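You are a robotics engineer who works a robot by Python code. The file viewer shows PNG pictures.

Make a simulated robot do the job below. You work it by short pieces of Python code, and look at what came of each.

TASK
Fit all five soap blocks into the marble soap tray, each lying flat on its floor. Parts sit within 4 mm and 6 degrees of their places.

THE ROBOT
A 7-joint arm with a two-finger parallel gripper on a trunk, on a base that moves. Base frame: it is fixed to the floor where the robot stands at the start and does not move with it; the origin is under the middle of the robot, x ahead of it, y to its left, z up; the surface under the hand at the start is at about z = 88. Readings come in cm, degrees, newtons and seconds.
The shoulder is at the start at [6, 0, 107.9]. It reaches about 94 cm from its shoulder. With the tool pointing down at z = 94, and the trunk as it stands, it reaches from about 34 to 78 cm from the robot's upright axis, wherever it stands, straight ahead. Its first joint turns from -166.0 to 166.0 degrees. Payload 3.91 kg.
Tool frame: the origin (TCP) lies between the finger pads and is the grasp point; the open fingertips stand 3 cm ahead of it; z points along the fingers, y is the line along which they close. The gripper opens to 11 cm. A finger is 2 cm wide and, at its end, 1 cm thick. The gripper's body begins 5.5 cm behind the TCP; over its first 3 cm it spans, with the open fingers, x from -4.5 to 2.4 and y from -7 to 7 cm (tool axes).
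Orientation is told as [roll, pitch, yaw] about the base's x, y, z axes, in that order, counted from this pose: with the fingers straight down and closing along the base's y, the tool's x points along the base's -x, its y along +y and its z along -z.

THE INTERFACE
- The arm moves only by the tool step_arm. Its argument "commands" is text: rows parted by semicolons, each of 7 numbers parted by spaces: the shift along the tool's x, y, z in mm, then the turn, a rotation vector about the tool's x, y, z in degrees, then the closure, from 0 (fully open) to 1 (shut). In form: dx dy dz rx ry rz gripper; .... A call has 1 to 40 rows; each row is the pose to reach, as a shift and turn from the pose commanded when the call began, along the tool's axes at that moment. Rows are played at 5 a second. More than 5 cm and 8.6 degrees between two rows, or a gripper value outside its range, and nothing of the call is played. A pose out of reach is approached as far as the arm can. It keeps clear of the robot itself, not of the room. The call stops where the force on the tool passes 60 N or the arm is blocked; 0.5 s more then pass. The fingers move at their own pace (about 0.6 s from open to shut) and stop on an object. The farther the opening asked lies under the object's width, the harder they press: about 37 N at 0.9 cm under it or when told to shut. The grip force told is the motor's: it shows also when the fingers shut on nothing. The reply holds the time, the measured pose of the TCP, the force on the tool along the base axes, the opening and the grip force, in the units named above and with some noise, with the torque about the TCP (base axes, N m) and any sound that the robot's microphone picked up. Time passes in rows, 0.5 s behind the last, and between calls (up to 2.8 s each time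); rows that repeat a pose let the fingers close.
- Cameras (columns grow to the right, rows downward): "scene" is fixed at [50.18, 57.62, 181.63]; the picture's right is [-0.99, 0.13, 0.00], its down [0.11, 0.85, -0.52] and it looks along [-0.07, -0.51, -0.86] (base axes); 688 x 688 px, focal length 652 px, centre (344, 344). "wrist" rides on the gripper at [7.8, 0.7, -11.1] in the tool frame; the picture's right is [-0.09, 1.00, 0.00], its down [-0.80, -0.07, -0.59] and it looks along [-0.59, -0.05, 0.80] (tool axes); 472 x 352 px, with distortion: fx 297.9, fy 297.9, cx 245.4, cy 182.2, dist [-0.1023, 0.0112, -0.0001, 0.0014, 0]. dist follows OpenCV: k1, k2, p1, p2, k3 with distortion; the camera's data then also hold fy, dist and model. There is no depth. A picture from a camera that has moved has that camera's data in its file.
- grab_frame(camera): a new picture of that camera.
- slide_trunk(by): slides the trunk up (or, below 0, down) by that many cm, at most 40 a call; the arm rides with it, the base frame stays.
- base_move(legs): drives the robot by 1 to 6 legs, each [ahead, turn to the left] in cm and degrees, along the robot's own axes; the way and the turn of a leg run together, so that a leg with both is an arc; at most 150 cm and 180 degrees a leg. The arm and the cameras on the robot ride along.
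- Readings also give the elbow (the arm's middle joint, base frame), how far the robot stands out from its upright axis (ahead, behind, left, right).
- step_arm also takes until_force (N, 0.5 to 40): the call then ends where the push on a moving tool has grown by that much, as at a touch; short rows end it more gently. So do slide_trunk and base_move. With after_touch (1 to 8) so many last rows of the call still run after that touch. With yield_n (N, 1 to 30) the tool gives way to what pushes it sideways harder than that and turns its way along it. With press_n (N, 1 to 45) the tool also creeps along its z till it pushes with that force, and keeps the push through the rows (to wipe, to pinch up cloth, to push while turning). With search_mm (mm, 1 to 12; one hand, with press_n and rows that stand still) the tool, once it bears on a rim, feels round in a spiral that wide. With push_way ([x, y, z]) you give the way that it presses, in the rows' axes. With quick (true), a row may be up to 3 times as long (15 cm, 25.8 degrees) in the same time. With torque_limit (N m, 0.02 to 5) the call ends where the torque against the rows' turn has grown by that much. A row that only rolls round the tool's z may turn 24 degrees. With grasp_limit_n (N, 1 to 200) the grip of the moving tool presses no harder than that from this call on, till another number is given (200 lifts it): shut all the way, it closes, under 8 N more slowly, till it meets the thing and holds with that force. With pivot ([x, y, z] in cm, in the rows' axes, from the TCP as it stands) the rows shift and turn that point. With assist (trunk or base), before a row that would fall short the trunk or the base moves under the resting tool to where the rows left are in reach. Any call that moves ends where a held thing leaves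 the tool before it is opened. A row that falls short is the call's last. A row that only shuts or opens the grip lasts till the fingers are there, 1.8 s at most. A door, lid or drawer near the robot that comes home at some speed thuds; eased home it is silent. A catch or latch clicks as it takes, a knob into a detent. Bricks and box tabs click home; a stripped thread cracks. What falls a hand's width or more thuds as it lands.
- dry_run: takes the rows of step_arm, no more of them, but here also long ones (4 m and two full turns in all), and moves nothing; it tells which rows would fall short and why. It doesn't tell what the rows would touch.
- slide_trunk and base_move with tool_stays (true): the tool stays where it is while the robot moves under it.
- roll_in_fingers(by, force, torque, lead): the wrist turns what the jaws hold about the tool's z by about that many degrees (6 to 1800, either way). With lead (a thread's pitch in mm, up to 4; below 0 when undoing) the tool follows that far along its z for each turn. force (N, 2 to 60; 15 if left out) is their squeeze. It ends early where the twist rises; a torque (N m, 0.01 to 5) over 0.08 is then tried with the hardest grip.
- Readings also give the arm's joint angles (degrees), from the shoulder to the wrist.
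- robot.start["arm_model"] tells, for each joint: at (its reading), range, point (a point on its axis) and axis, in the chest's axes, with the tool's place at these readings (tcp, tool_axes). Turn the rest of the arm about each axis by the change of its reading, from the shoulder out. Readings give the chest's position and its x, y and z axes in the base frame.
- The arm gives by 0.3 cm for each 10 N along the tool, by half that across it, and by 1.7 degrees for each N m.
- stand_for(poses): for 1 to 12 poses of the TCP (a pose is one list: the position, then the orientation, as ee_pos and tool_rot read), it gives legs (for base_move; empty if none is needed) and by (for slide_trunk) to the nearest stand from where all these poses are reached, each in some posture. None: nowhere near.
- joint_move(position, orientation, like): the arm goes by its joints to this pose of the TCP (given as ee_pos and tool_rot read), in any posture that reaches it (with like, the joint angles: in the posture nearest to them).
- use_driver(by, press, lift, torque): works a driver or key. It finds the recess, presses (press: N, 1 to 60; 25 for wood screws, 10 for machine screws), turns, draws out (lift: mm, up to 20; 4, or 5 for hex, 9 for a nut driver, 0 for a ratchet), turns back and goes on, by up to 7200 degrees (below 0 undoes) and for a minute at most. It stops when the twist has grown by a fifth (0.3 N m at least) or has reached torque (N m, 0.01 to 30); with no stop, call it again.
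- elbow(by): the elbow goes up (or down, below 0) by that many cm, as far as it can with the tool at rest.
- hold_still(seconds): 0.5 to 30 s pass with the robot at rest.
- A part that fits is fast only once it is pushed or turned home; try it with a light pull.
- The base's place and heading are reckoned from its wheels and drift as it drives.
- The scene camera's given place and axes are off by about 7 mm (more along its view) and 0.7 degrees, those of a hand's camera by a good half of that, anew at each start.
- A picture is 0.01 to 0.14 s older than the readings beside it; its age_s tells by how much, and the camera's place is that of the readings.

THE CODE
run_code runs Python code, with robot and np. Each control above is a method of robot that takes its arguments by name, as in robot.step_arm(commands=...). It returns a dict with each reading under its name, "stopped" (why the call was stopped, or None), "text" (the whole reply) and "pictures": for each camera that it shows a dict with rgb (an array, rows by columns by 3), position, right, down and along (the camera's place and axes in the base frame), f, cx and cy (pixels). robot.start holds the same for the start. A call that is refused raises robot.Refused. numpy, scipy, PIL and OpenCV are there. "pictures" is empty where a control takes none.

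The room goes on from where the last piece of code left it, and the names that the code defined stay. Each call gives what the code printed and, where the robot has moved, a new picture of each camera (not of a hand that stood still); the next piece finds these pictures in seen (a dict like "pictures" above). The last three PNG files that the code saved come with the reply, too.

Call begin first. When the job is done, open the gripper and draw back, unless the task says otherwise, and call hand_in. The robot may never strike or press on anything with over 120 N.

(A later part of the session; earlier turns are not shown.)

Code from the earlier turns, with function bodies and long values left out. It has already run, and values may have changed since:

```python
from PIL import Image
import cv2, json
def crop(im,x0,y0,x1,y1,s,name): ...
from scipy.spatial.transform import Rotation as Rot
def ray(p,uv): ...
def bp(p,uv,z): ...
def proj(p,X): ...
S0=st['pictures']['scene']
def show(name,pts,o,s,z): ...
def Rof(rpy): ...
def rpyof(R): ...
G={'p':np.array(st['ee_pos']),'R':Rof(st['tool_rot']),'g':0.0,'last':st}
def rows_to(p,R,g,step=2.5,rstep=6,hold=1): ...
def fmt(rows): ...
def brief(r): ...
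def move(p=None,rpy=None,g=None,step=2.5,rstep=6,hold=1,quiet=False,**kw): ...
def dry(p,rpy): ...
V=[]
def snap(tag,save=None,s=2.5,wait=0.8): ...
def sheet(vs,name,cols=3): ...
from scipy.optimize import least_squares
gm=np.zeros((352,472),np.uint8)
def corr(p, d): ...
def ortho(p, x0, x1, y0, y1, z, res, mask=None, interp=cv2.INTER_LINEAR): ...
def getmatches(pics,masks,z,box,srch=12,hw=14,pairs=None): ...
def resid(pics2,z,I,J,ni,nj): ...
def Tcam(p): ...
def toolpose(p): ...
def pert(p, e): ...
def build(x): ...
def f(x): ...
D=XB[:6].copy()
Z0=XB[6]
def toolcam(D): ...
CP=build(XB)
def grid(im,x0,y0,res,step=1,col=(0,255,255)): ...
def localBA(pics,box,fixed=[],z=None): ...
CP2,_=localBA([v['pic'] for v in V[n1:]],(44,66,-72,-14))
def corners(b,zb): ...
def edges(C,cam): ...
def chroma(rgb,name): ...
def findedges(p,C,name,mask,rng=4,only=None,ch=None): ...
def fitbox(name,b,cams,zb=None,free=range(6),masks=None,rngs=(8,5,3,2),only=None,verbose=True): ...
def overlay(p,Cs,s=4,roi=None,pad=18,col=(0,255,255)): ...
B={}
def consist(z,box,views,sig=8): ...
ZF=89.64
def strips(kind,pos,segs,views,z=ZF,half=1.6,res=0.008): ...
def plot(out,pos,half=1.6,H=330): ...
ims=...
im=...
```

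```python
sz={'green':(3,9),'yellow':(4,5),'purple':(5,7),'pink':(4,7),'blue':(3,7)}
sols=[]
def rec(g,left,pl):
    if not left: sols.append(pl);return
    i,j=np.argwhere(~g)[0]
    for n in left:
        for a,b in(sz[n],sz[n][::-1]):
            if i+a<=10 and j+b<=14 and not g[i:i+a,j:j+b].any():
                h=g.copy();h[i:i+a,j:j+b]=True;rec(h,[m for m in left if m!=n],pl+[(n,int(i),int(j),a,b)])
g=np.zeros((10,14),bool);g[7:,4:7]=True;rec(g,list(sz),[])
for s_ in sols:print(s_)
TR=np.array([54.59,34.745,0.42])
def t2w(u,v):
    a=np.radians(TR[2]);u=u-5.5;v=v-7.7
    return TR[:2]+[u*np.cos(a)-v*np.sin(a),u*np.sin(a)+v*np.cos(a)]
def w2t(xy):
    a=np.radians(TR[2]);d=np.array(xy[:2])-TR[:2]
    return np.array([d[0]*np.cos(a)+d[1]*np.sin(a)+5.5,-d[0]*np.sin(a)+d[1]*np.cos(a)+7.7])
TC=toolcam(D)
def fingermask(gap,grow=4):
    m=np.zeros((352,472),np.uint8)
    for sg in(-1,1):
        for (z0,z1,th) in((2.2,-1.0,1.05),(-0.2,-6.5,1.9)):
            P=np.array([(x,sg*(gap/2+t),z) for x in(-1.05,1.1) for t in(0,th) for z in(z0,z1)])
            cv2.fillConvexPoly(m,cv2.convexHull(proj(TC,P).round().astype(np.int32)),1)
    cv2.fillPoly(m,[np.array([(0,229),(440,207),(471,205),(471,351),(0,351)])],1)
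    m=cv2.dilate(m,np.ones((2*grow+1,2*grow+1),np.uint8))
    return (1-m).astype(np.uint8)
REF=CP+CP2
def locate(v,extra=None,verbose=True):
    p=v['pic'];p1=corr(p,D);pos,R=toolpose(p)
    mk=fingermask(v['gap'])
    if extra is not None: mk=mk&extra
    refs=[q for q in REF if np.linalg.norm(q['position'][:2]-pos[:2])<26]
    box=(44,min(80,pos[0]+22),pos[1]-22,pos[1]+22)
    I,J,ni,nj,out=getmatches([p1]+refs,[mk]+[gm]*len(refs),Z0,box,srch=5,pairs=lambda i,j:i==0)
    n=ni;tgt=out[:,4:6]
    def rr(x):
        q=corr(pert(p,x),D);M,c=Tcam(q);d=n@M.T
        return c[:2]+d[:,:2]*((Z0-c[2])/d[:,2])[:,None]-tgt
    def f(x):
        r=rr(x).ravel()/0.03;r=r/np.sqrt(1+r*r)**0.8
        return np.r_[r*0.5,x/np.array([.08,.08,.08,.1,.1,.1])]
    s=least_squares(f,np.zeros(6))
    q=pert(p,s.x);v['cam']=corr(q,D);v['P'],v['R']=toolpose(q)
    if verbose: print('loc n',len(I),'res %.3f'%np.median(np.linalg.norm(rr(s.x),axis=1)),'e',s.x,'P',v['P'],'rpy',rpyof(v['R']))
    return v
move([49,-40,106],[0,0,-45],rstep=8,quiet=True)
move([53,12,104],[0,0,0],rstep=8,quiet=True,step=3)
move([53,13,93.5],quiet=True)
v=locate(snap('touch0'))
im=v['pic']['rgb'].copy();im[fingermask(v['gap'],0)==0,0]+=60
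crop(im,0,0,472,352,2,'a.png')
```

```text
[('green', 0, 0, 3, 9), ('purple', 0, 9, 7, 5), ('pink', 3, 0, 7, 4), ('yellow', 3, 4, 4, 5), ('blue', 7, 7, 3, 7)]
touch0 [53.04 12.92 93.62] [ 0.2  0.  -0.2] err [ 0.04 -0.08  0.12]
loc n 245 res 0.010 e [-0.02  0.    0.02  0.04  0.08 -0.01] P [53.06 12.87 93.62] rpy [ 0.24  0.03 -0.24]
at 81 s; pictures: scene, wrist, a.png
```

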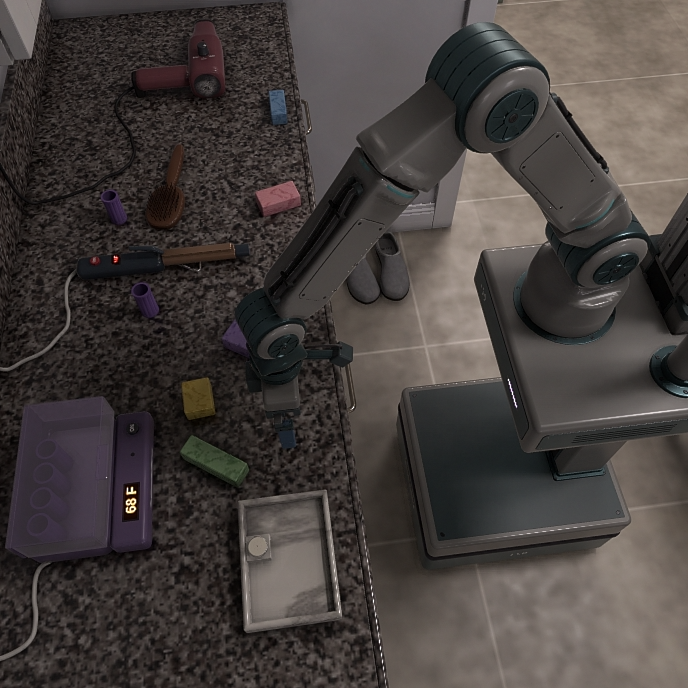

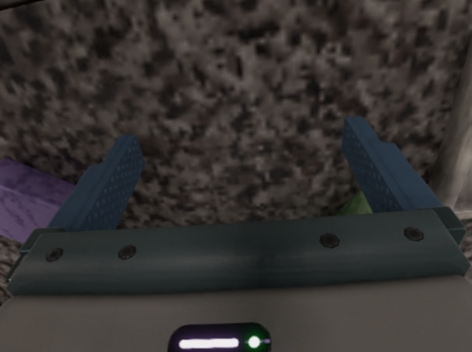

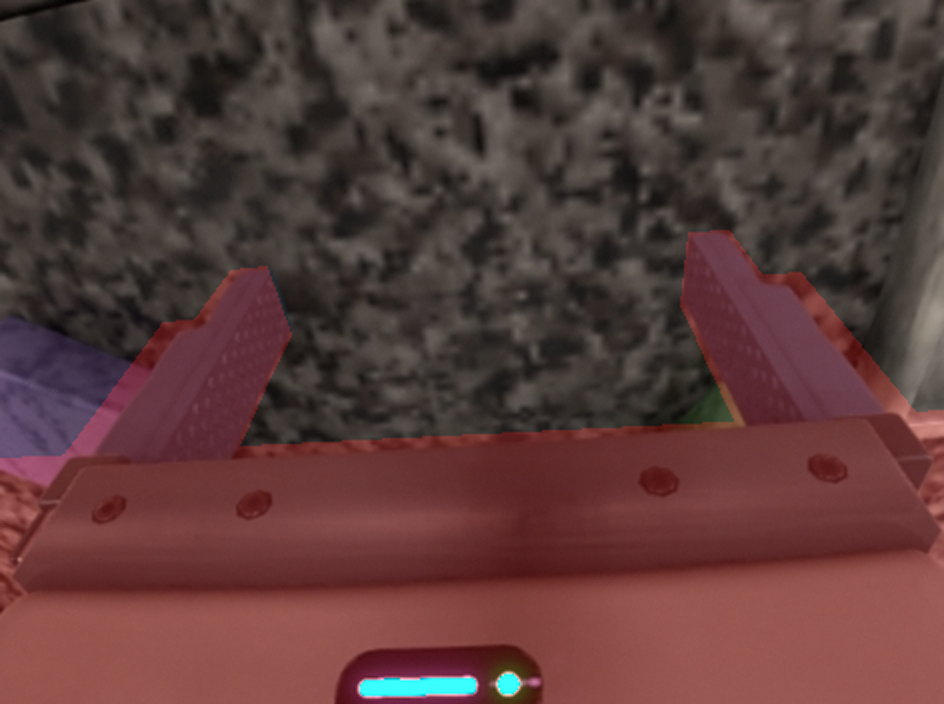

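```python
move([53,13,92.0],quiet=True)
r=move([53,13,89.8],step=0.07,until_force=3)
v=locate(snap('touch1')); print(robot.hold_still(seconds=1)['wrist_force'])
```

```text
!! clock: 85.3
ee_pos: [53.0, 12.93, 91.06]
tool_rot: [0.1, 0.0, -0.2]
wrist_force: [-0.1, 0.8, 0.5]
torque: [-0.08, -0.03, -0.02]
finger_gap: 10.97
gripper_force: 0.1
joint angles: [-9.5, 34.6, 7.6, 108.5, -7.0, 37.3, 21.6]
elbow: [30.21, 4.32, 137.14]
joints allow a turn about the tool's z of: [210.0, -240.0]
trunk travel left (down, up): [-52.4, 8.6]
robot x, y, heading: [-0.64, 0.13, -0.0]
stands out: [58.7, 25.0, 25.8, 25.8]
chest position: [0.0, -0.03, 107.95]
chest axes: [[1.0, 0.0, 0.0], [0.0, 1.0, -0.0001], [0.0, 0.0001, 1.0]]
stopped in row 17: the force on the tool changed by as much as was asked; the commanded pose now lies on the row's line, as far along as the tool got
t 85.3 pos [53.0, 12.93, 91.06] rot [0.1, 0.0, -0.2] F [-0.1, 0.8, 0.5] gap 10.97 gf 0.1 stop stopped in row 17: the force on the tool changed by as much as was asked; the commanded pose now lies on the row's line, as far along as the tool got
touch1 [53.   12.93 91.06] [ 0.1  0.  -0.2] err [0. 0. 0.]
loc n 96 res 0.012 e [-0.    0.01  0.01  0.05 -0.06  0.05] P [52.99 13.01 91.01] rpy [ 0.15 -0.01 -0.23]
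[0.1, -0.6, 0.9]
at 87 s; pictures: scene, wrist
```

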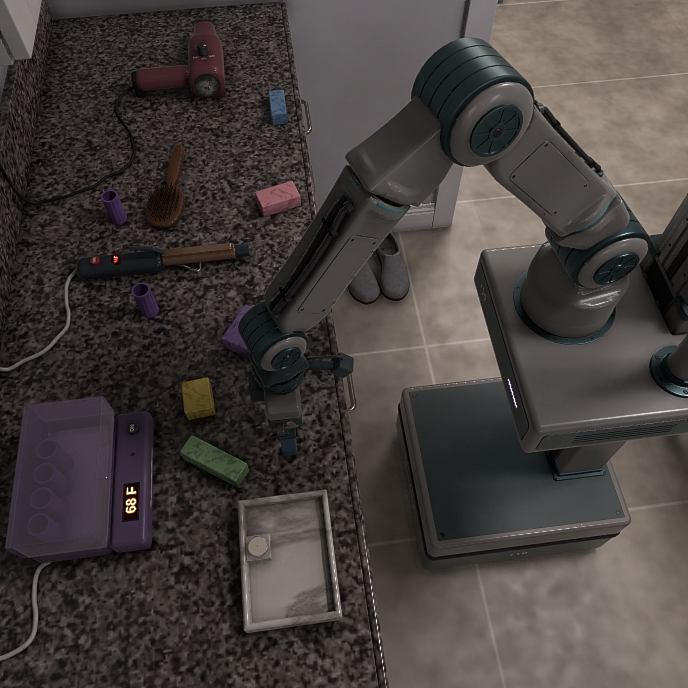

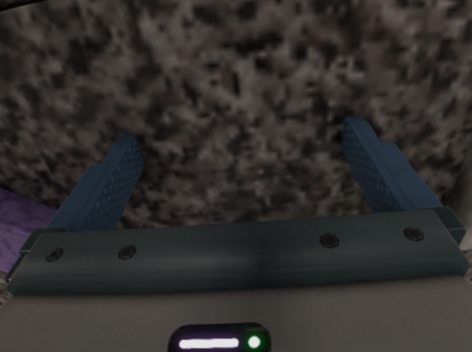

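```python
move(G['p']+[0,0,-0.15],hold=3)
v=locate(snap('touch2')); h=robot.hold_still(seconds=1);print(h['wrist_force'],h['torque'])
move([53,13,98])
```

```text
t 88.0 pos [53.0, 12.94, 91.05] rot [-0.1, 0.0, -0.2] F [0.8, -0.2, 4.9] gap 10.96 gf 0.1 stop None
touch2 [53.   12.94 91.05] [-0.1  0.  -0.2] err [0.   0.01 0.14]
loc n 95 res 0.010 e [ 0.01  0.01 -0.   -0.02  0.05 -0.04] P [53.   13.03 90.99] rpy [ 0.03 -0.04 -0.24]
[0.7, -0.3, 5.9] [-0.12, 0.04, 0.0]
t 91.0 pos [52.92, 13.08, 98.15] rot [0.2, 0.0, -0.2] F [0.6, 0.2, 0.4] gap 10.97 gf 0.1 stop None
at 91 s; pictures: scene, wrist
```

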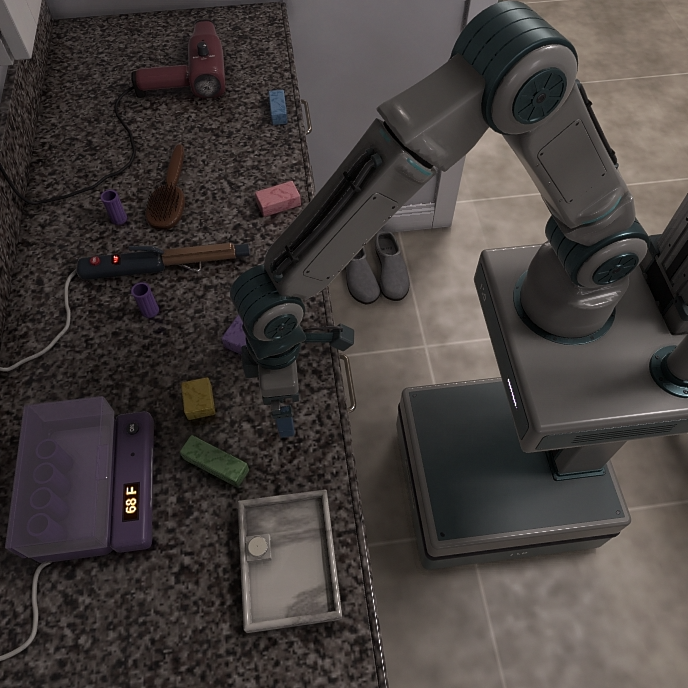

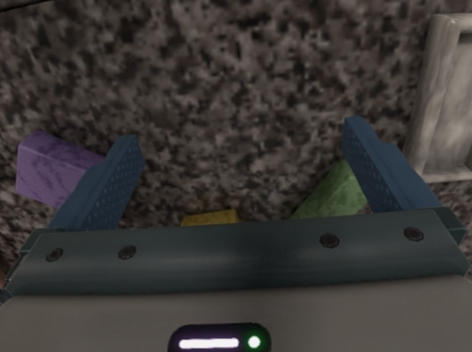

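```python
TIP=2.58;HB=2.72
def gfor(gap): return float(np.clip(1-gap/11.0,0,1))
def rel(dp,dR=np.eye(3),**kw):
    kw.setdefault('quiet',True)
    return move(G['p']+np.array(dp),dR@G['R'],**kw)
def servo(P,yaw,extra=None,tol=0.04,rtol=0.2,n=4,tag='s'):
    Rt=Rof([0,0,yaw]) if np.ndim(yaw)==0 else yaw
    for i in range(n):
        v=locate(snap(tag),extra)
        dp=np.array(P)-v['P'];dR=Rt@v['R'].T;a=np.linalg.norm(Rot.from_matrix(dR).as_rotvec(degrees=True))
        assert np.linalg.norm(dp)<0.8 and a<3
        if (np.abs(dp).max()<tol and a<rtol) or i==n-1: break
        rel(dp,dR)
    return v
def approach(name,depth,gap):
    b=B[name];yaw=b[2]-90
    yaw=(yaw+90)%180-90
    move([b[0],b[1],98.0],[0,0,yaw],g=gfor(gap),rstep=8,quiet=True)
    move([b[0],b[1],94.8],quiet=True)
    v=servo([b[0],b[1],94.8],yaw,n=2)
    bb=fitbox(name,b,[v['cam']],free=[0,1,2],masks=[fingermask(v['gap'],3)],rngs=(3,2))
    return v,yaw
v,yaw=approach('yellow',1.3,7.0)
Image.fromarray(overlay(v['cam'],[corners(B['yellow'],Z0)],3,roi=(0,0,472,260))).save('a.png');print(v['gap'])
```

```text
s [66.47  8.92 94.86] [0.  0.3 6.5] err [-0.01 -0.11  0.06]
loc n 143 res 0.010 e [-0.06  0.02  0.01 -0.02  0.01 -0.04] P [66.58  9.   94.74] rpy [0.03 0.17 6.53]
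s [66.4   9.09 94.88] [-0.1 -0.3  6. ] err [0.01 0.04 0.02]
loc n 140 res 0.013 e [-0.02  0.01 -0.05  0.02 -0.04  0.01] P [66.46  9.03 94.82] rpy [-0.14 -0.31  6.04]
Traceback (most recent call last):
  File "code19", line 24, in <module>
    v,yaw=approach('yellow',1.3,7.0)
          ~~~~~~~~^^^^^^^^^^^^^^^^^^
  File "code19", line 22, in approach
    bb=fitbox(name,b,[v['cam']],free=[0,1,2],masks=[fingermask(v['gap'],3)],rngs=(3,2))
  File "code12", line 68, in fitbox
    s=least_squares(f,b[free],loss='soft_l1',f_scale=0.4);b[free]=s.x
  File "code12", line 67, in f
    return np.concatenate(r)
           ~~~~~~~~~~~~~~^^^
ValueError: need at least one array to concatenate
at 96 s; pictures: scene, wrist
```

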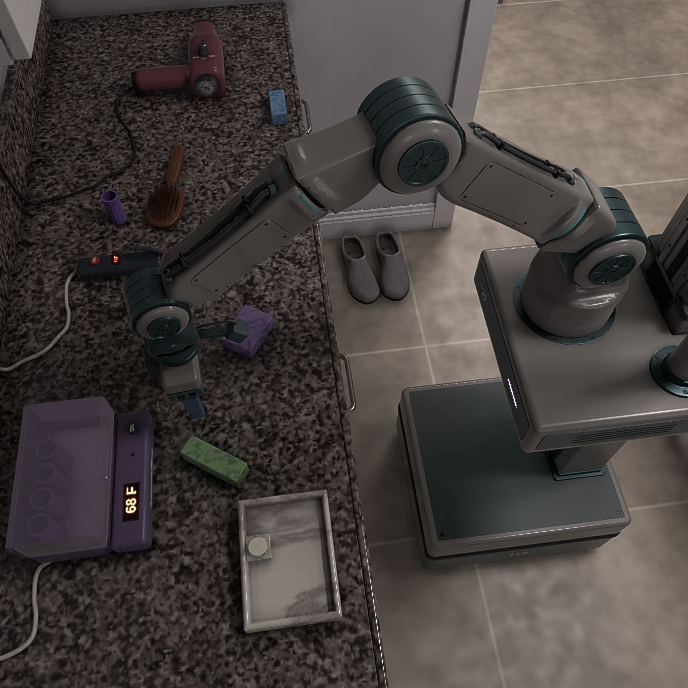

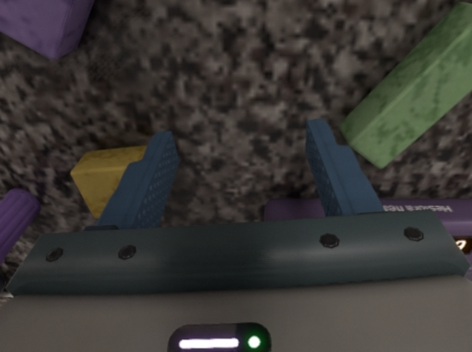

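```python
print(G['last']['text'])
move([G['p'][0],G['p'][1],101.0],quiet=True)
move([64,5,101],[0,0,0],g=0,quiet=True)
v=locate(snap('y0'))
sheet(V[-3:],'a.png')
```

```text
clock: 95.2
ee_pos: [66.36, 9.09, 94.92]
tool_rot: [-0.2, -0.3, 6.0]
wrist_force: [0.8, 0.3, 0.7]
torque: [-0.01, -0.05, 0.0]
finger_gap: 7.03
gripper_force: 0.1
joint angles: [-3.6, 45.9, 8.2, 78.3, -7.3, 56.0, 7.4]
elbow: [35.86, 2.4, 131.83]
joints allow a turn about the tool's z of: [200.0, -210.0]
trunk travel left (down, up): [-52.4, 8.6]
robot x, y, heading: [-0.64, 0.13, -0.0]
stands out: [71.4, 25.0, 25.8, 25.8]
chest position: [-0.03, -0.02, 107.96]
chest axes: [[1.0, 0.0, 0.0003], [0.0, 1.0, -0.0002], [-0.0003, 0.0002, 1.0]]
y0 [ 64.13   5.22 101.06] [0.  0.1 0.4] err [0.13 0.22 0.06]
loc n 289 res 0.011 e [ 0.04 -0.02  0.04  0.04  0.01  0.06] P [ 64.16   5.17 101.03] rpy [-0.13  0.07  0.35]
at 99 s; pictures: scene, wrist, a.png
```

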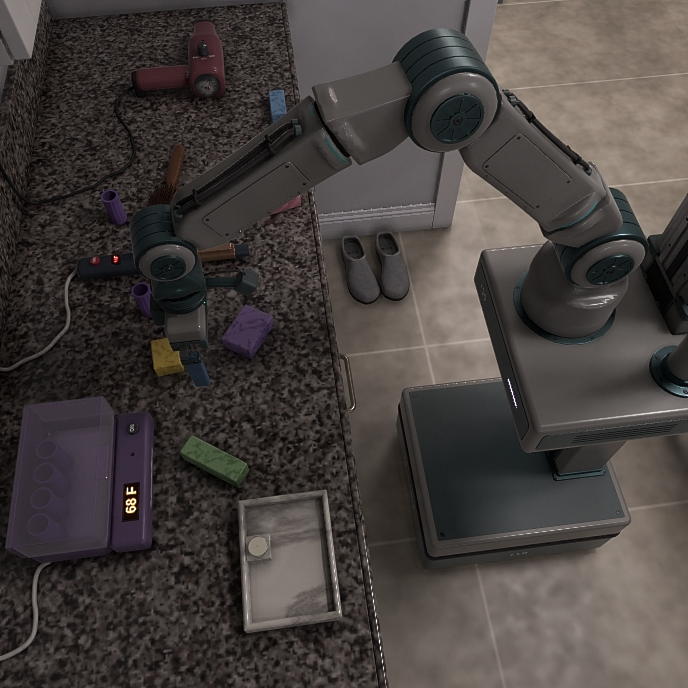

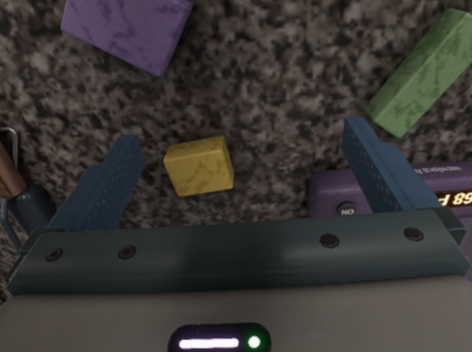

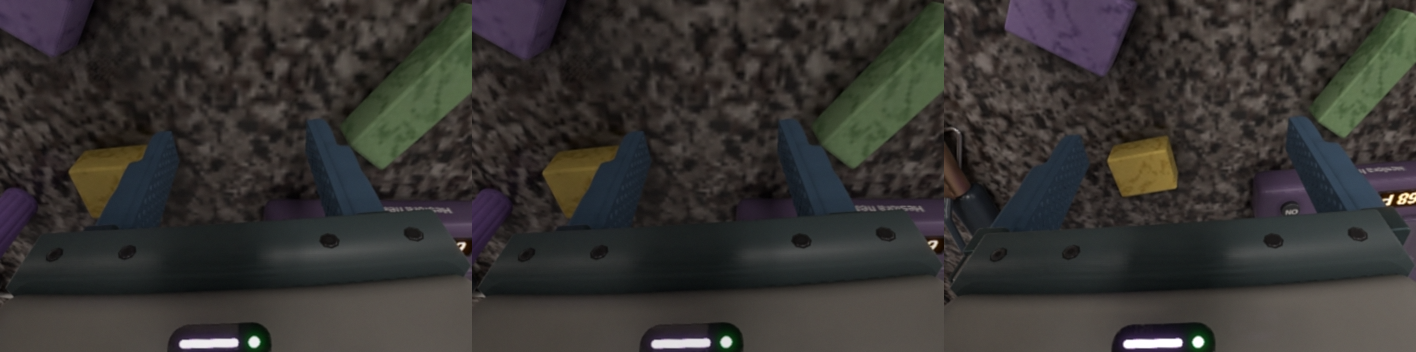

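```python
def guess(name,cam,mask):
    ch=chroma(cam['rgb'],name);f=cam['rgb'].astype(float)
    g=np.array([1.12,1.0,0.95]);g/=np.linalg.norm(g);cv=f-(f@g)[...,None]*g
    m=((ch>12)&(ch>0.9*np.linalg.norm(cv,axis=2))&(mask>0)).astype(np.uint8)
    n,lab,stt,cen=cv2.connectedComponentsWithStats(m);k=1+stt[1:,4].argmax()
    return bp(cam,cen[k],Z0+HB*0.65)[0]
c=guess('yellow',v['cam'],gm);print(c)
b=B['yellow'].copy();b[:2]=c[:2]
B['yellow']=fitbox('yellow',b,[v['cam']],free=[0,1,2])
a=overlay(v['cam'],[corners(B[n],Z0) for n in('yellow','green','purple')],3,roi=(0,0,472,260))
Image.fromarray(a).save('a.png')
s1=robot.grab_frame(camera='scene')['pictures']['scene']['rgb']
d=np.abs(cv2.GaussianBlur(s1.astype(float),(0,0),1)-cv2.GaussianBlur(S0['rgb'].astype(float),(0,0),1))
Image.fromarray(np.clip(d*6,0,255).astype(np.uint8)).save('b.png')
print('roller',bp(S0,[(150,311)],88.4))
```

```text
[71.1   0.75 90.19]
yellow [71.38  0.72 96.82  5.3   4.15  2.71] n 65 med 0.14
roller [[75.39 -8.94 88.4 ]]
at 99 s; pictures: a.png, b.png
```

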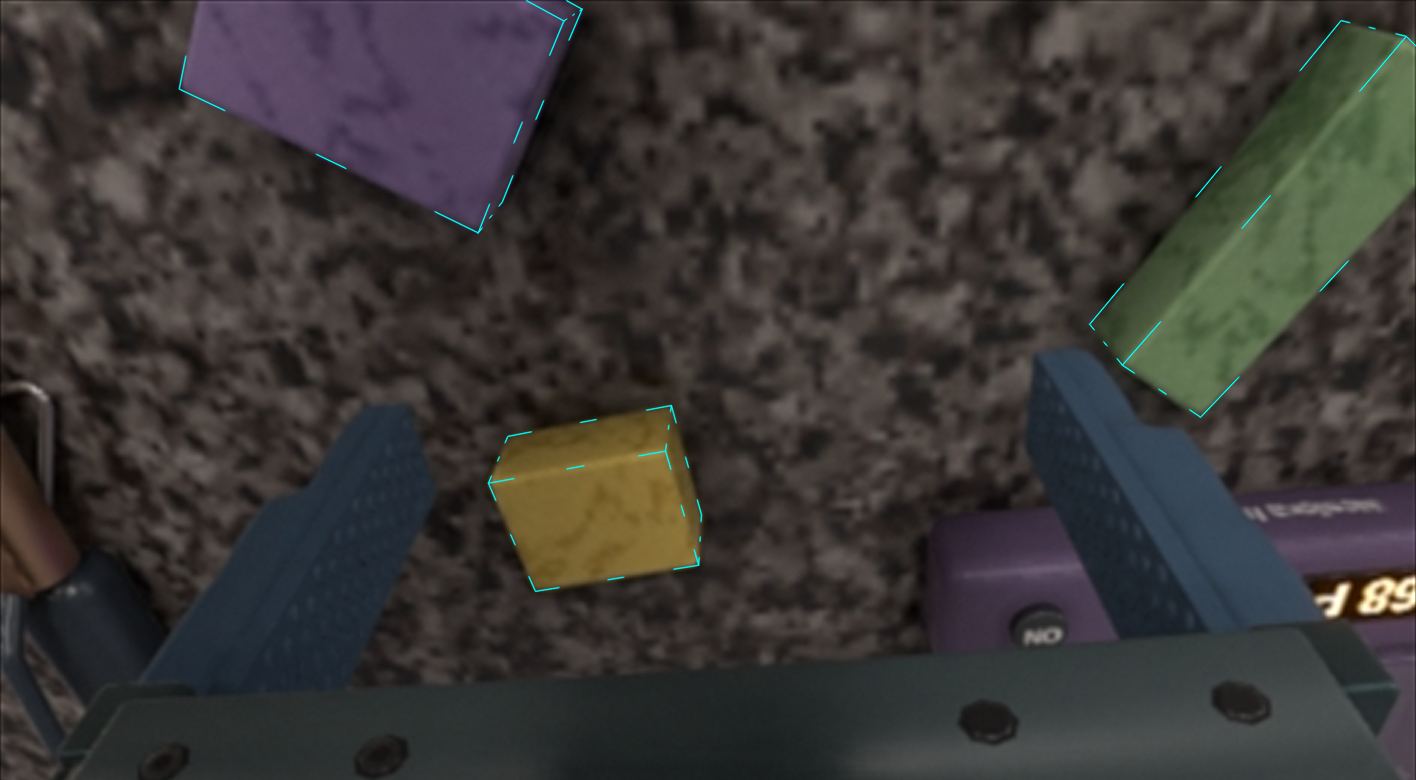

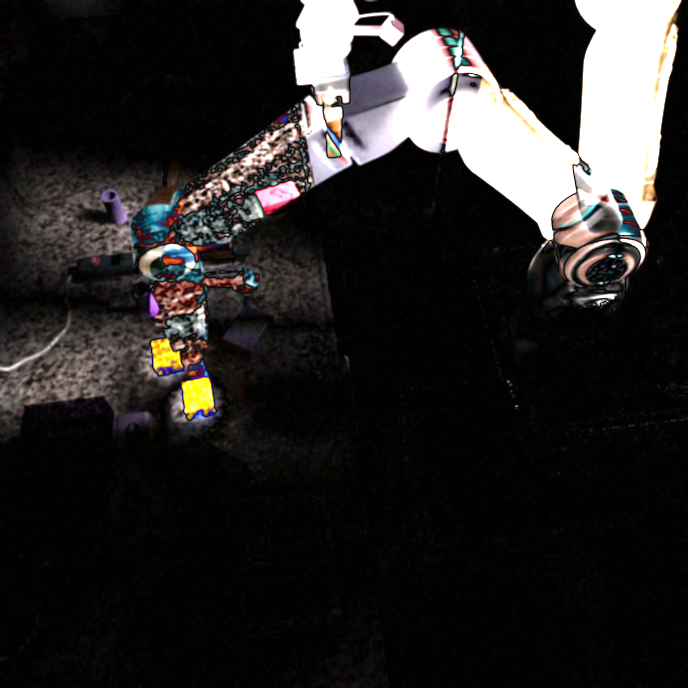

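```python
v,yaw=approach('yellow',1.3,7.0)
Image.fromarray(overlay(v['cam'],[corners(B['yellow'],Z0)],3,roi=(0,0,472,260))).save('a.png');print(v['gap'])
```

```text
s [71.53  0.95 94.87] [0.  0.2 7. ] err [0.15 0.23 0.07]
loc n 62 res 0.014 e [-0.01 -0.01  0.04  0.06 -0.13 -0.05] P [71.45  0.93 94.86] rpy [-0.06  0.23  6.92]
s [71.36  0.76 94.78] [-0.3 -0.3  6.9] err [0.04 0.24 0.04]
loc n 57 res 0.010 e [-0.02  0.   -0.01 -0.02 -0.08  0.12] P [71.41  0.73 94.74] rpy [-0.14 -0.28  6.97]
yellow [71.37  0.73 96.95  5.3   4.15  2.71] n 114 med 0.22
7.02
at 103 s; pictures: scene, wrist, a.png
```

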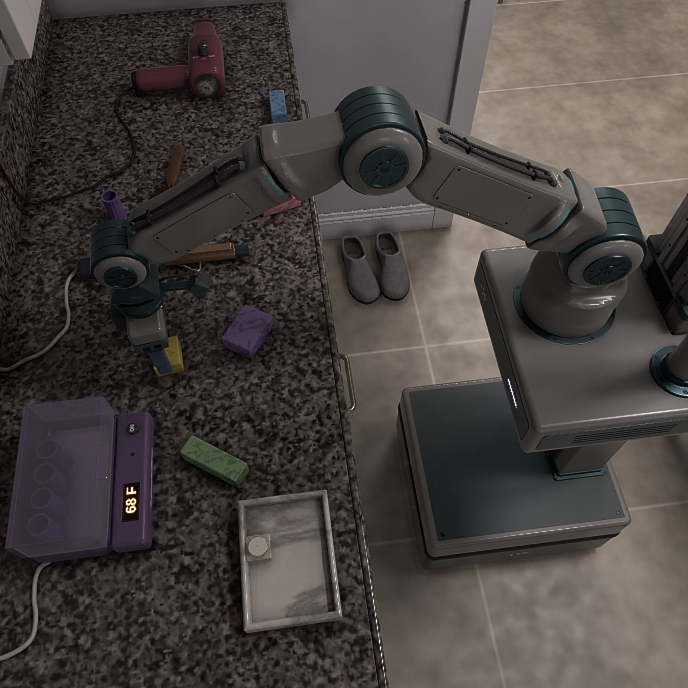

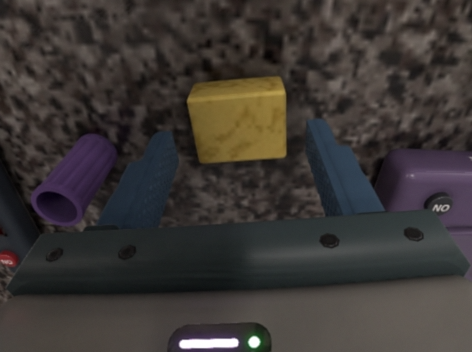

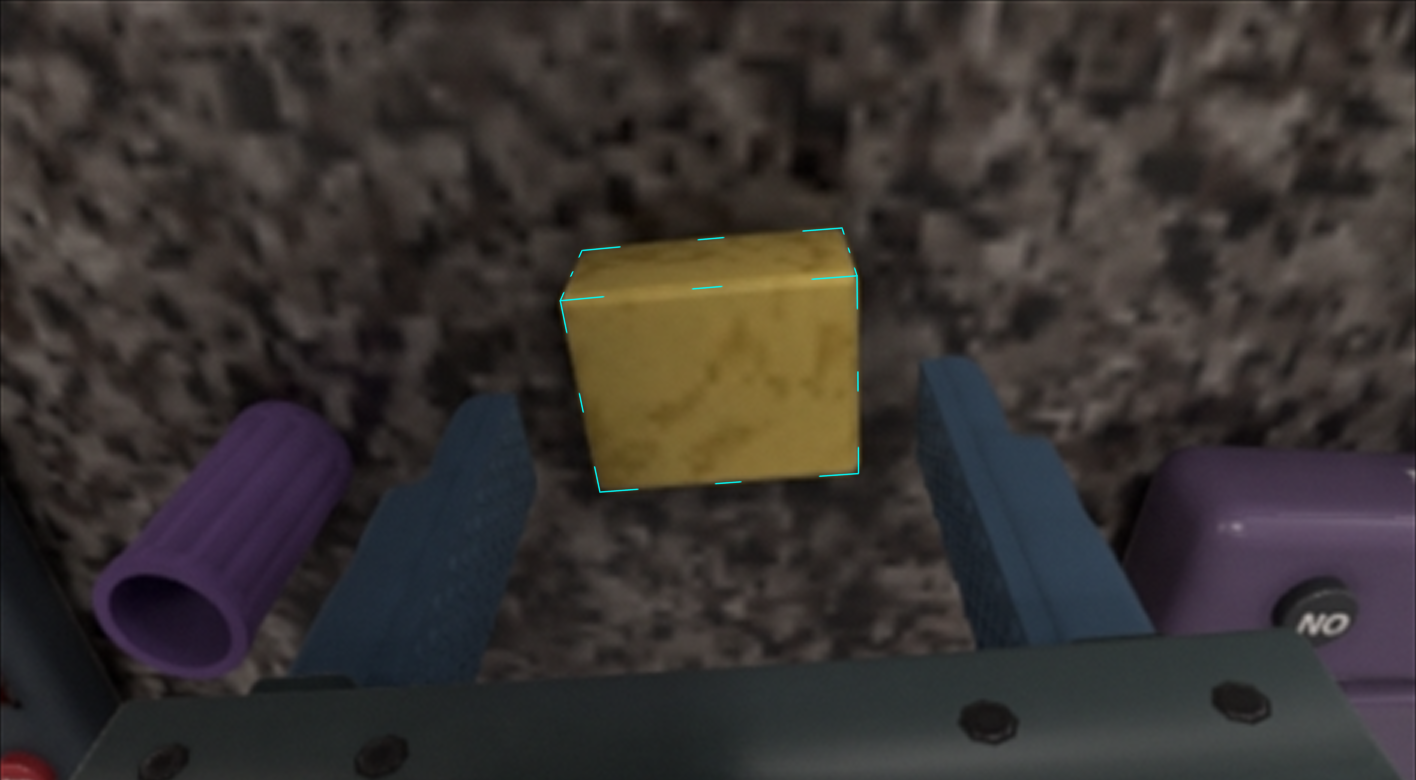

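```python
H={}
def blockmask(cam,C,grow=5):
    m=np.zeros((352,472),np.uint8);cv2.fillConvexPoly(m,cv2.convexHull(proj(cam,C).round().astype(np.int32)),1)
    return (1-cv2.dilate(m,np.ones((2*grow+1,2*grow+1),np.uint8))).astype(np.uint8)
def grab(name,depth,v,yaw,force=18):
    b=B[name];zt=Z0+HB-depth+TIP
    rel([b[0]-v['P'][0],b[1]-v['P'][1],zt-v['P'][2]],step=0.6,until_force=8)
    v=servo([b[0],b[1],zt],yaw,n=2,tol=0.06,rtol=0.3)
    r=move(g=1.0,hold=6,grasp_limit_n=force)
    v=locate(snap('grip'))
    bb=fitbox(name,b,[v['cam']],free=[0,1,2],masks=[fingermask(v['gap'],2)],rngs=(4,3,2))
    H['name']=name;H['b']=bb;H['P']=v['P'];H['R']=v['R'];H['cam']=v['cam']
    H['C']=(corners(bb,Z0)-v['P'])@v['R']
    print('in tool: centre',H['C'].mean(0),'yaw diff',bb[2]-90-rpyof(v['R'])[2])
    return v
def recheck(v):
    # fit the held block as if the hand still stood where it gripped
    cam=dict(H['cam']);cam['rgb']=v['pic']['rgb']
    bb=fitbox(H['name'],H['b'],[cam],free=[0,1,2],masks=[fingermask(v['gap'],2)],rngs=(3,2))
    print('shift in hand',bb[:3]-H['b'][:3]);return cam,bb
v=grab('yellow',1.3,v,yaw)
rel([0,0,6],step=1.2,quiet=False)
v2=snap('lift');cam,bb=recheck(v2)
Image.fromarray(np.vstack([overlay(c,[corners(H['b'],Z0)],4,roi=(110,70,260,150)) for c in(v['cam'],cam)])).save('a.png')
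```

```text
s [71.26  0.54 92.49] [-0.3 -0.3  6.9] err [-0.03  0.02  0.07]
loc n 40 res 0.011 e [-0.02 -0.   -0.02  0.05 -0.1   0.06] P [71.42  0.5  92.44] rpy [-0.15 -0.31  7.08]
s [71.28  0.84 92.55] [-0.2  0.2  6.6] err [0.03 0.1  0.15]
loc n 42 res 0.012 e [-0.02  0.    0.01  0.02 -0.08  0.08] P [71.36  0.74 92.49] rpy [-0.04  0.29  6.51]
t 109.2 pos [71.31, 0.86, 92.53] rot [-0.2, 0.2, 6.6] F [-1.0, 0.2, 0.4] gap 5.32 gf 17.6 stop None
grip [71.31  0.86 92.53] [-0.2  0.2  6.6] err [0.06 0.12 0.13]
loc n 45 res 0.013 e [-0.01 -0.    0.    0.03 -0.08  0.08] P [71.39  0.77 92.48] rpy [-0.02  0.29  6.52]
yellow [71.36  0.81 96.63  5.3   4.15  2.71] n 84 med 0.24
in tool: centre [0.01 0.04 2.7 ] yaw diff 0.11510310985919503
t 111.4 pos [71.23, 0.8, 98.52] rot [-0.2, 0.2, 6.6] F [0.8, 0.1, -0.1] gap 5.32 gf 18.0 stop None
lift [71.26  0.79 98.48] [-0.2  0.2  6.6] err [0.01 0.05 0.08]
yellow [71.35  0.81 96.6   5.3   4.15  2.71] n 84 med 0.22
shift in hand [-0.   -0.   -0.03]
at 112 s; pictures: scene, wrist, a.png
```

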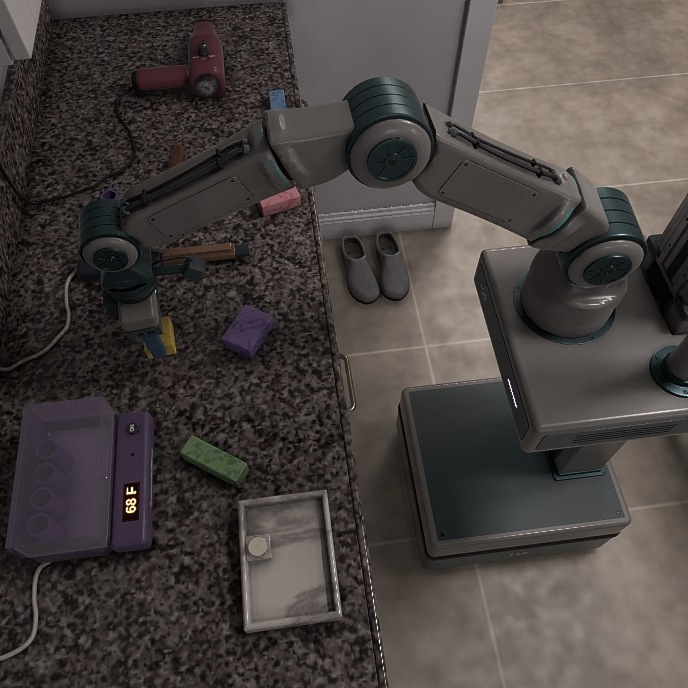

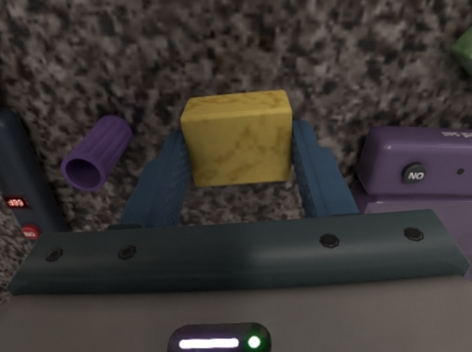

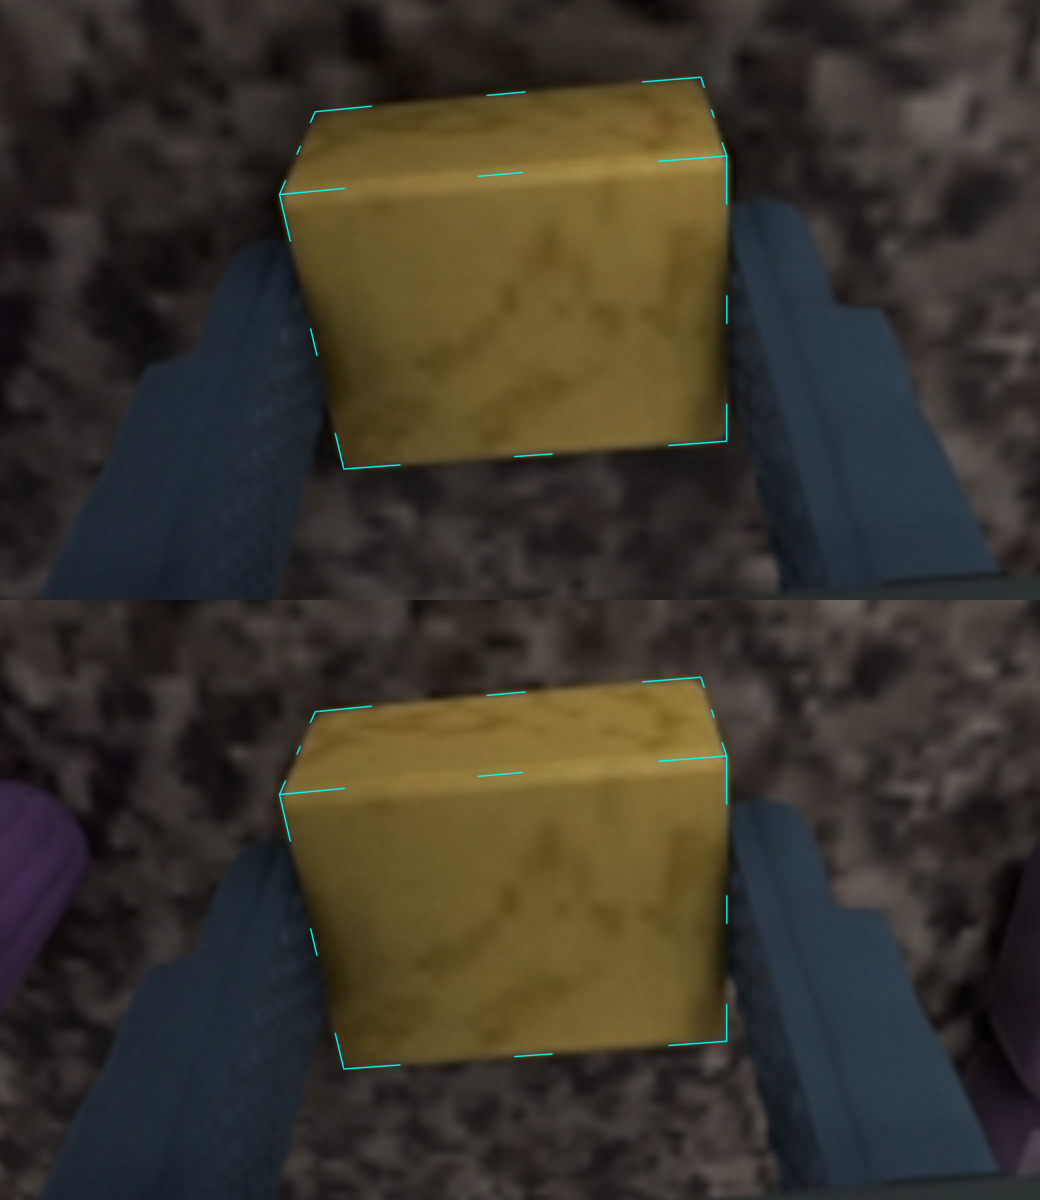

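```python
SLOT={'green':(1.65,4.95,90),'pink':(7.15,2.2,0),'yellow':(5.5,7.15,90),'blue':(9.35,11.55,90),'purple':(3.85,12.65,0)}
def target(dz,off=(0,0),toolyaw=0):
    u,v_,a=SLOT[H['name']];c=np.r_[t2w(u+off[0],v_+off[1]),ZF+dz]
    dl=a+TR[2]-H['b'][2];y0=rpyof(H['R'])[2]
    dl=dl-180*np.round((y0+dl-toolyaw)/180)
    Q=Rot.from_euler('z',dl,degrees=True).as_matrix()
    return c+Q@(H['P']-np.r_[H['b'][:2],Z0]),Q@H['R'],c
def heldmask(): return blockmask(TC,H['C'])
def heldstate(v):
    C=v['P']+H['C']@v['R'].T
    T=np.array([w2t(c) for c in C[:4]])
    print('  block u %.2f..%.2f v %.2f..%.2f  bottom z-floor %.2f..%.2f'%(T[:,0].min(),T[:,0].max(),T[:,1].min(),T[:,1].max(),C[:4,2].min()-ZF,C[:4,2].max()-ZF))
    return C
def align(dz,off=(0,0),toolyaw=0,n=5,tol=0.04,gain=0.6):
    P,R,c=target(dz,off,toolyaw)
    for i in range(n):
        v=locate(snap('al'),heldmask(),verbose=False);C=heldstate(v)
        dp=c-C[:4].mean(0);rv=Rot.from_matrix(R@v['R'].T).as_rotvec(degrees=True)
        print('  err',-dp,-rv)
        assert np.linalg.norm(dp)<0.8 and np.linalg.norm(rv)<3
        okr=abs(rv[2])<0.25 and np.abs(rv[:2]).max()<0.45
        if (np.abs(dp[:2]).max()<tol and okr) or i==n-1: break
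        dp[2]=0
        rv[:2]*=np.abs(rv[:2])>0.3; rv[2]*=abs(rv[2])>0.2
        rel(dp*gain,Rot.from_rotvec(rv*0.5,degrees=True).as_matrix())
    return v
def traylines(cam,im,s,roi):
    x0,y0,w,h=roi
    def L(pts,col):
        for a,b in zip(pts,pts[1:]+pts[:1]):
            for t0,t1 in((0,.06),(.22,.28),(.47,.53),(.72,.78),(.94,1)):
                q=proj(cam,[np.r_[t2w(*(np.array(a[:2])*(1-t)+np.array(b[:2])*t)),a[2]] for t in(t0,t1)]);q=(q-[x0,y0]+.5)*s-.5
                cv2.line(im,tuple((q[0]*16).astype(int).tolist()),tuple((q[1]*16).astype(int).tolist()),col,1,cv2.LINE_AA,4)
    L([(0,0,ZF),(11,0,ZF),(11,15.4,ZF),(0,15.4,ZF)],(255,0,0))
    L([(-.85,-.85,ZF+1),(11.85,-.85,ZF+1),(11.85,16.25,ZF+1),(-.85,16.25,ZF+1)],(0,255,0))
    L([(7.7,4.4,ZF+1.2),(11,4.4,ZF+1.2),(11,7.7,ZF+1.2),(7.7,7.7,ZF+1.2)],(255,255,0))
    return im
def view(v,Cs,name='a.png',roi=(0,0,472,240),s=3):
    Image.fromarray(traylines(v['cam'],overlay(v['cam'],Cs,s,roi=roi),s,roi)).save(name)
P,R,c=target(2.4)
move([60,12,101],R,quiet=True);move([P[0],P[1],101],R,quiet=True);move(P,R,step=1.2,quiet=True)
v=align(2.4);recheck(v)
view(v,[heldstate(v)])
```

```text
al [54.48 34.36 95.84] [-0.2  0.3  0.7] err [-0.14  0.21 -0.25]
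  block u 3.30..7.49 v 4.67..10.01  bottom z-floor 2.19..2.21
  err [-0.1   0.19 -0.2 ] [-0.19  0.06  0.47]
al [54.5  34.35 96.03] [-0.2  0.3  0.2] err [-0.18  0.31 -0.06]
  block u 3.41..7.56 v 4.50..9.81  bottom z-floor 2.24..2.27
  err [-0.02  0.01 -0.14] [-0.24  0.1  -0.06]
yellow [71.37  0.81 96.68  5.3   4.15  2.71] n 84 med 0.43
shift in hand [0.01 0.   0.05]
  block u 3.41..7.56 v 4.50..9.81  bottom z-floor 2.24..2.27
at 120 s; pictures: scene, wrist, a.png
```

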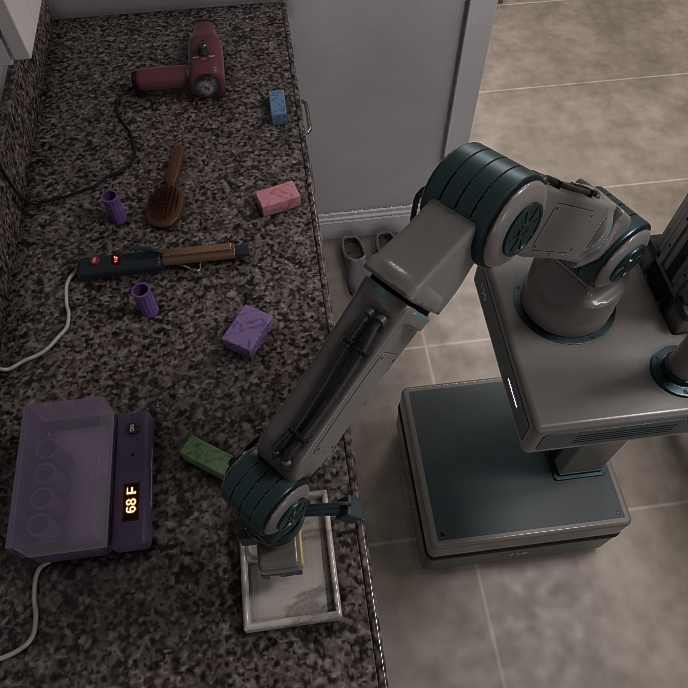

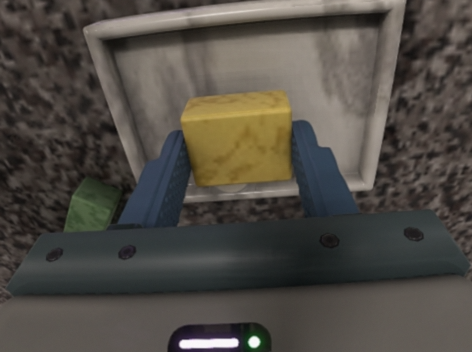

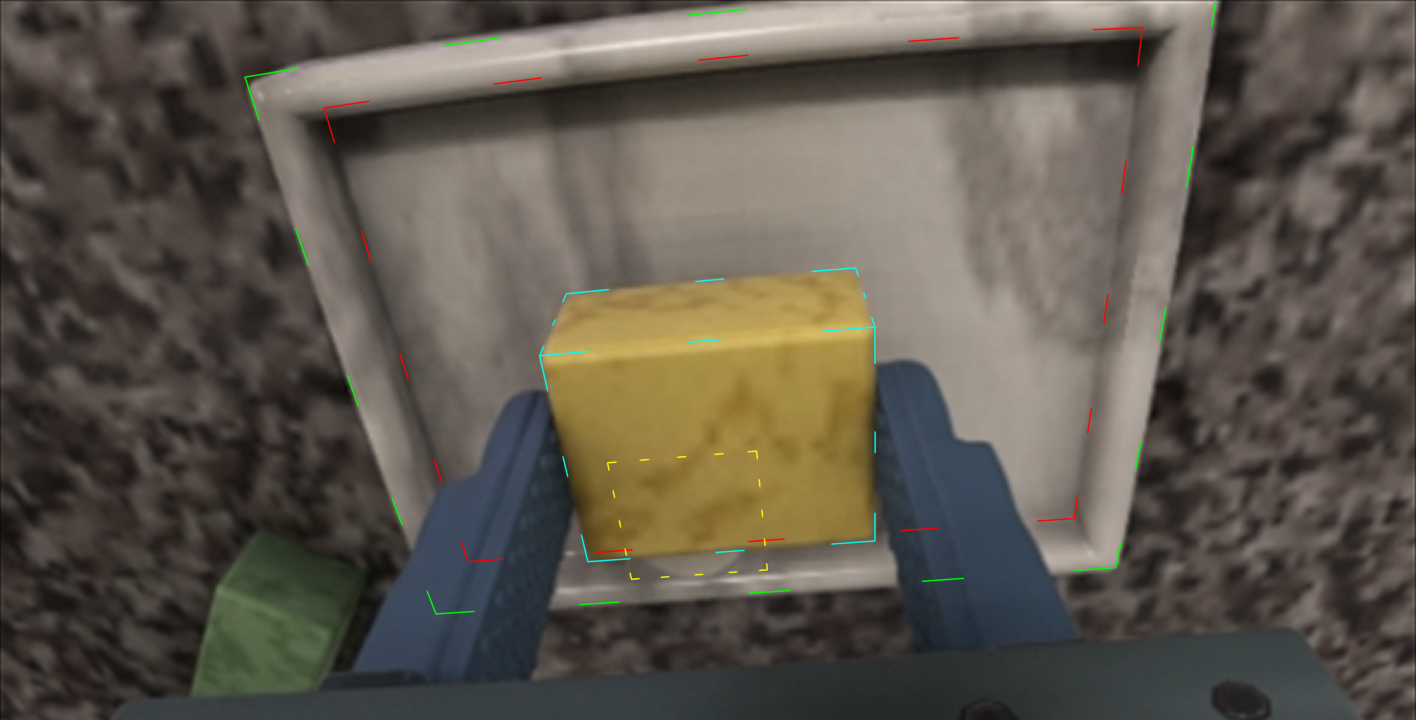

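```python
def lower(v,dz,f=4,step=0.12):
    C=v['P']+H['C']@v['R'].T
    r=rel([0,0,ZF+dz-C[:4,2].mean()],step=step,until_force=f)
    brief(r);return r
r=lower(v,1.5);v=align(1.5,n=3)
if not r['stopped']:
    r=lower(v,0.3)
    if not r['stopped']: v=align(0.3,n=4,tol=0.035)
    else: v=locate(snap('stop'),heldmask())
recheck(v);view(v,[heldstate(v)])
```

```text
t 122.1 pos [54.59, 34.13, 95.18] rot [-0.2, 0.3, 0.2] F [-0.7, 0.1, -0.7] gap 5.32 gf 17.9 stop None
al [54.6  34.14 95.15] [-0.2  0.3  0.2] err [-0.08  0.1  -0.18]
  block u 3.43..7.57 v 4.47..9.78  bottom z-floor 1.46..1.48
  err [-0.   -0.03 -0.03] [-0.18 -0.02 -0.01]
t 125.3 pos [54.56, 34.08, 94.14] rot [-0.2, 0.3, 0.2] F [-0.2, 0.1, -0.5] gap 5.32 gf 17.5 stop None
al [54.55 34.09 94.15] [-0.2  0.3  0.2] err [-0.13  0.05 -0.02]
  block u 3.41..7.56 v 4.45..9.75  bottom z-floor 0.41..0.44
  err [-0.01 -0.05  0.13] [-0.23  0.03 -0.04]
al [54.65 34.31 94.09] [-0.3  0.2  0.3] err [-0.04  0.24 -0.08]
  block u 3.44..7.58 v 4.56..9.87  bottom z-floor 0.38..0.40
  err [0.01 0.06 0.09] [-0.2   0.05 -0.02]
al [54.73 34.02 94.16] [-0.3  0.2  0.3] err [ 0.05 -0.01 -0.01]
  block u 3.43..7.58 v 4.41..9.71  bottom z-floor 0.41..0.43
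  err [ 0.01 -0.09  0.12] [-0.22  0.03 -0.03]
al [54.73 34.02 94.15] [-0.3  0.2  0.3] err [ 0.05 -0.07 -0.02]
  block u 3.43..7.58 v 4.41..9.71  bottom z-floor 0.41..0.43
  err [ 0.01 -0.09  0.12] [-0.22  0.04 -0.03]
yellow [71.37  0.81 96.64  5.3   4.15  2.71] n 84 med 0.44
shift in hand [ 0.01 -0.    0.  ]
  block u 3.43..7.58 v 4.41..9.71  bottom z-floor 0.41..0.43
at 130 s; pictures: scene, wrist, a.png
```

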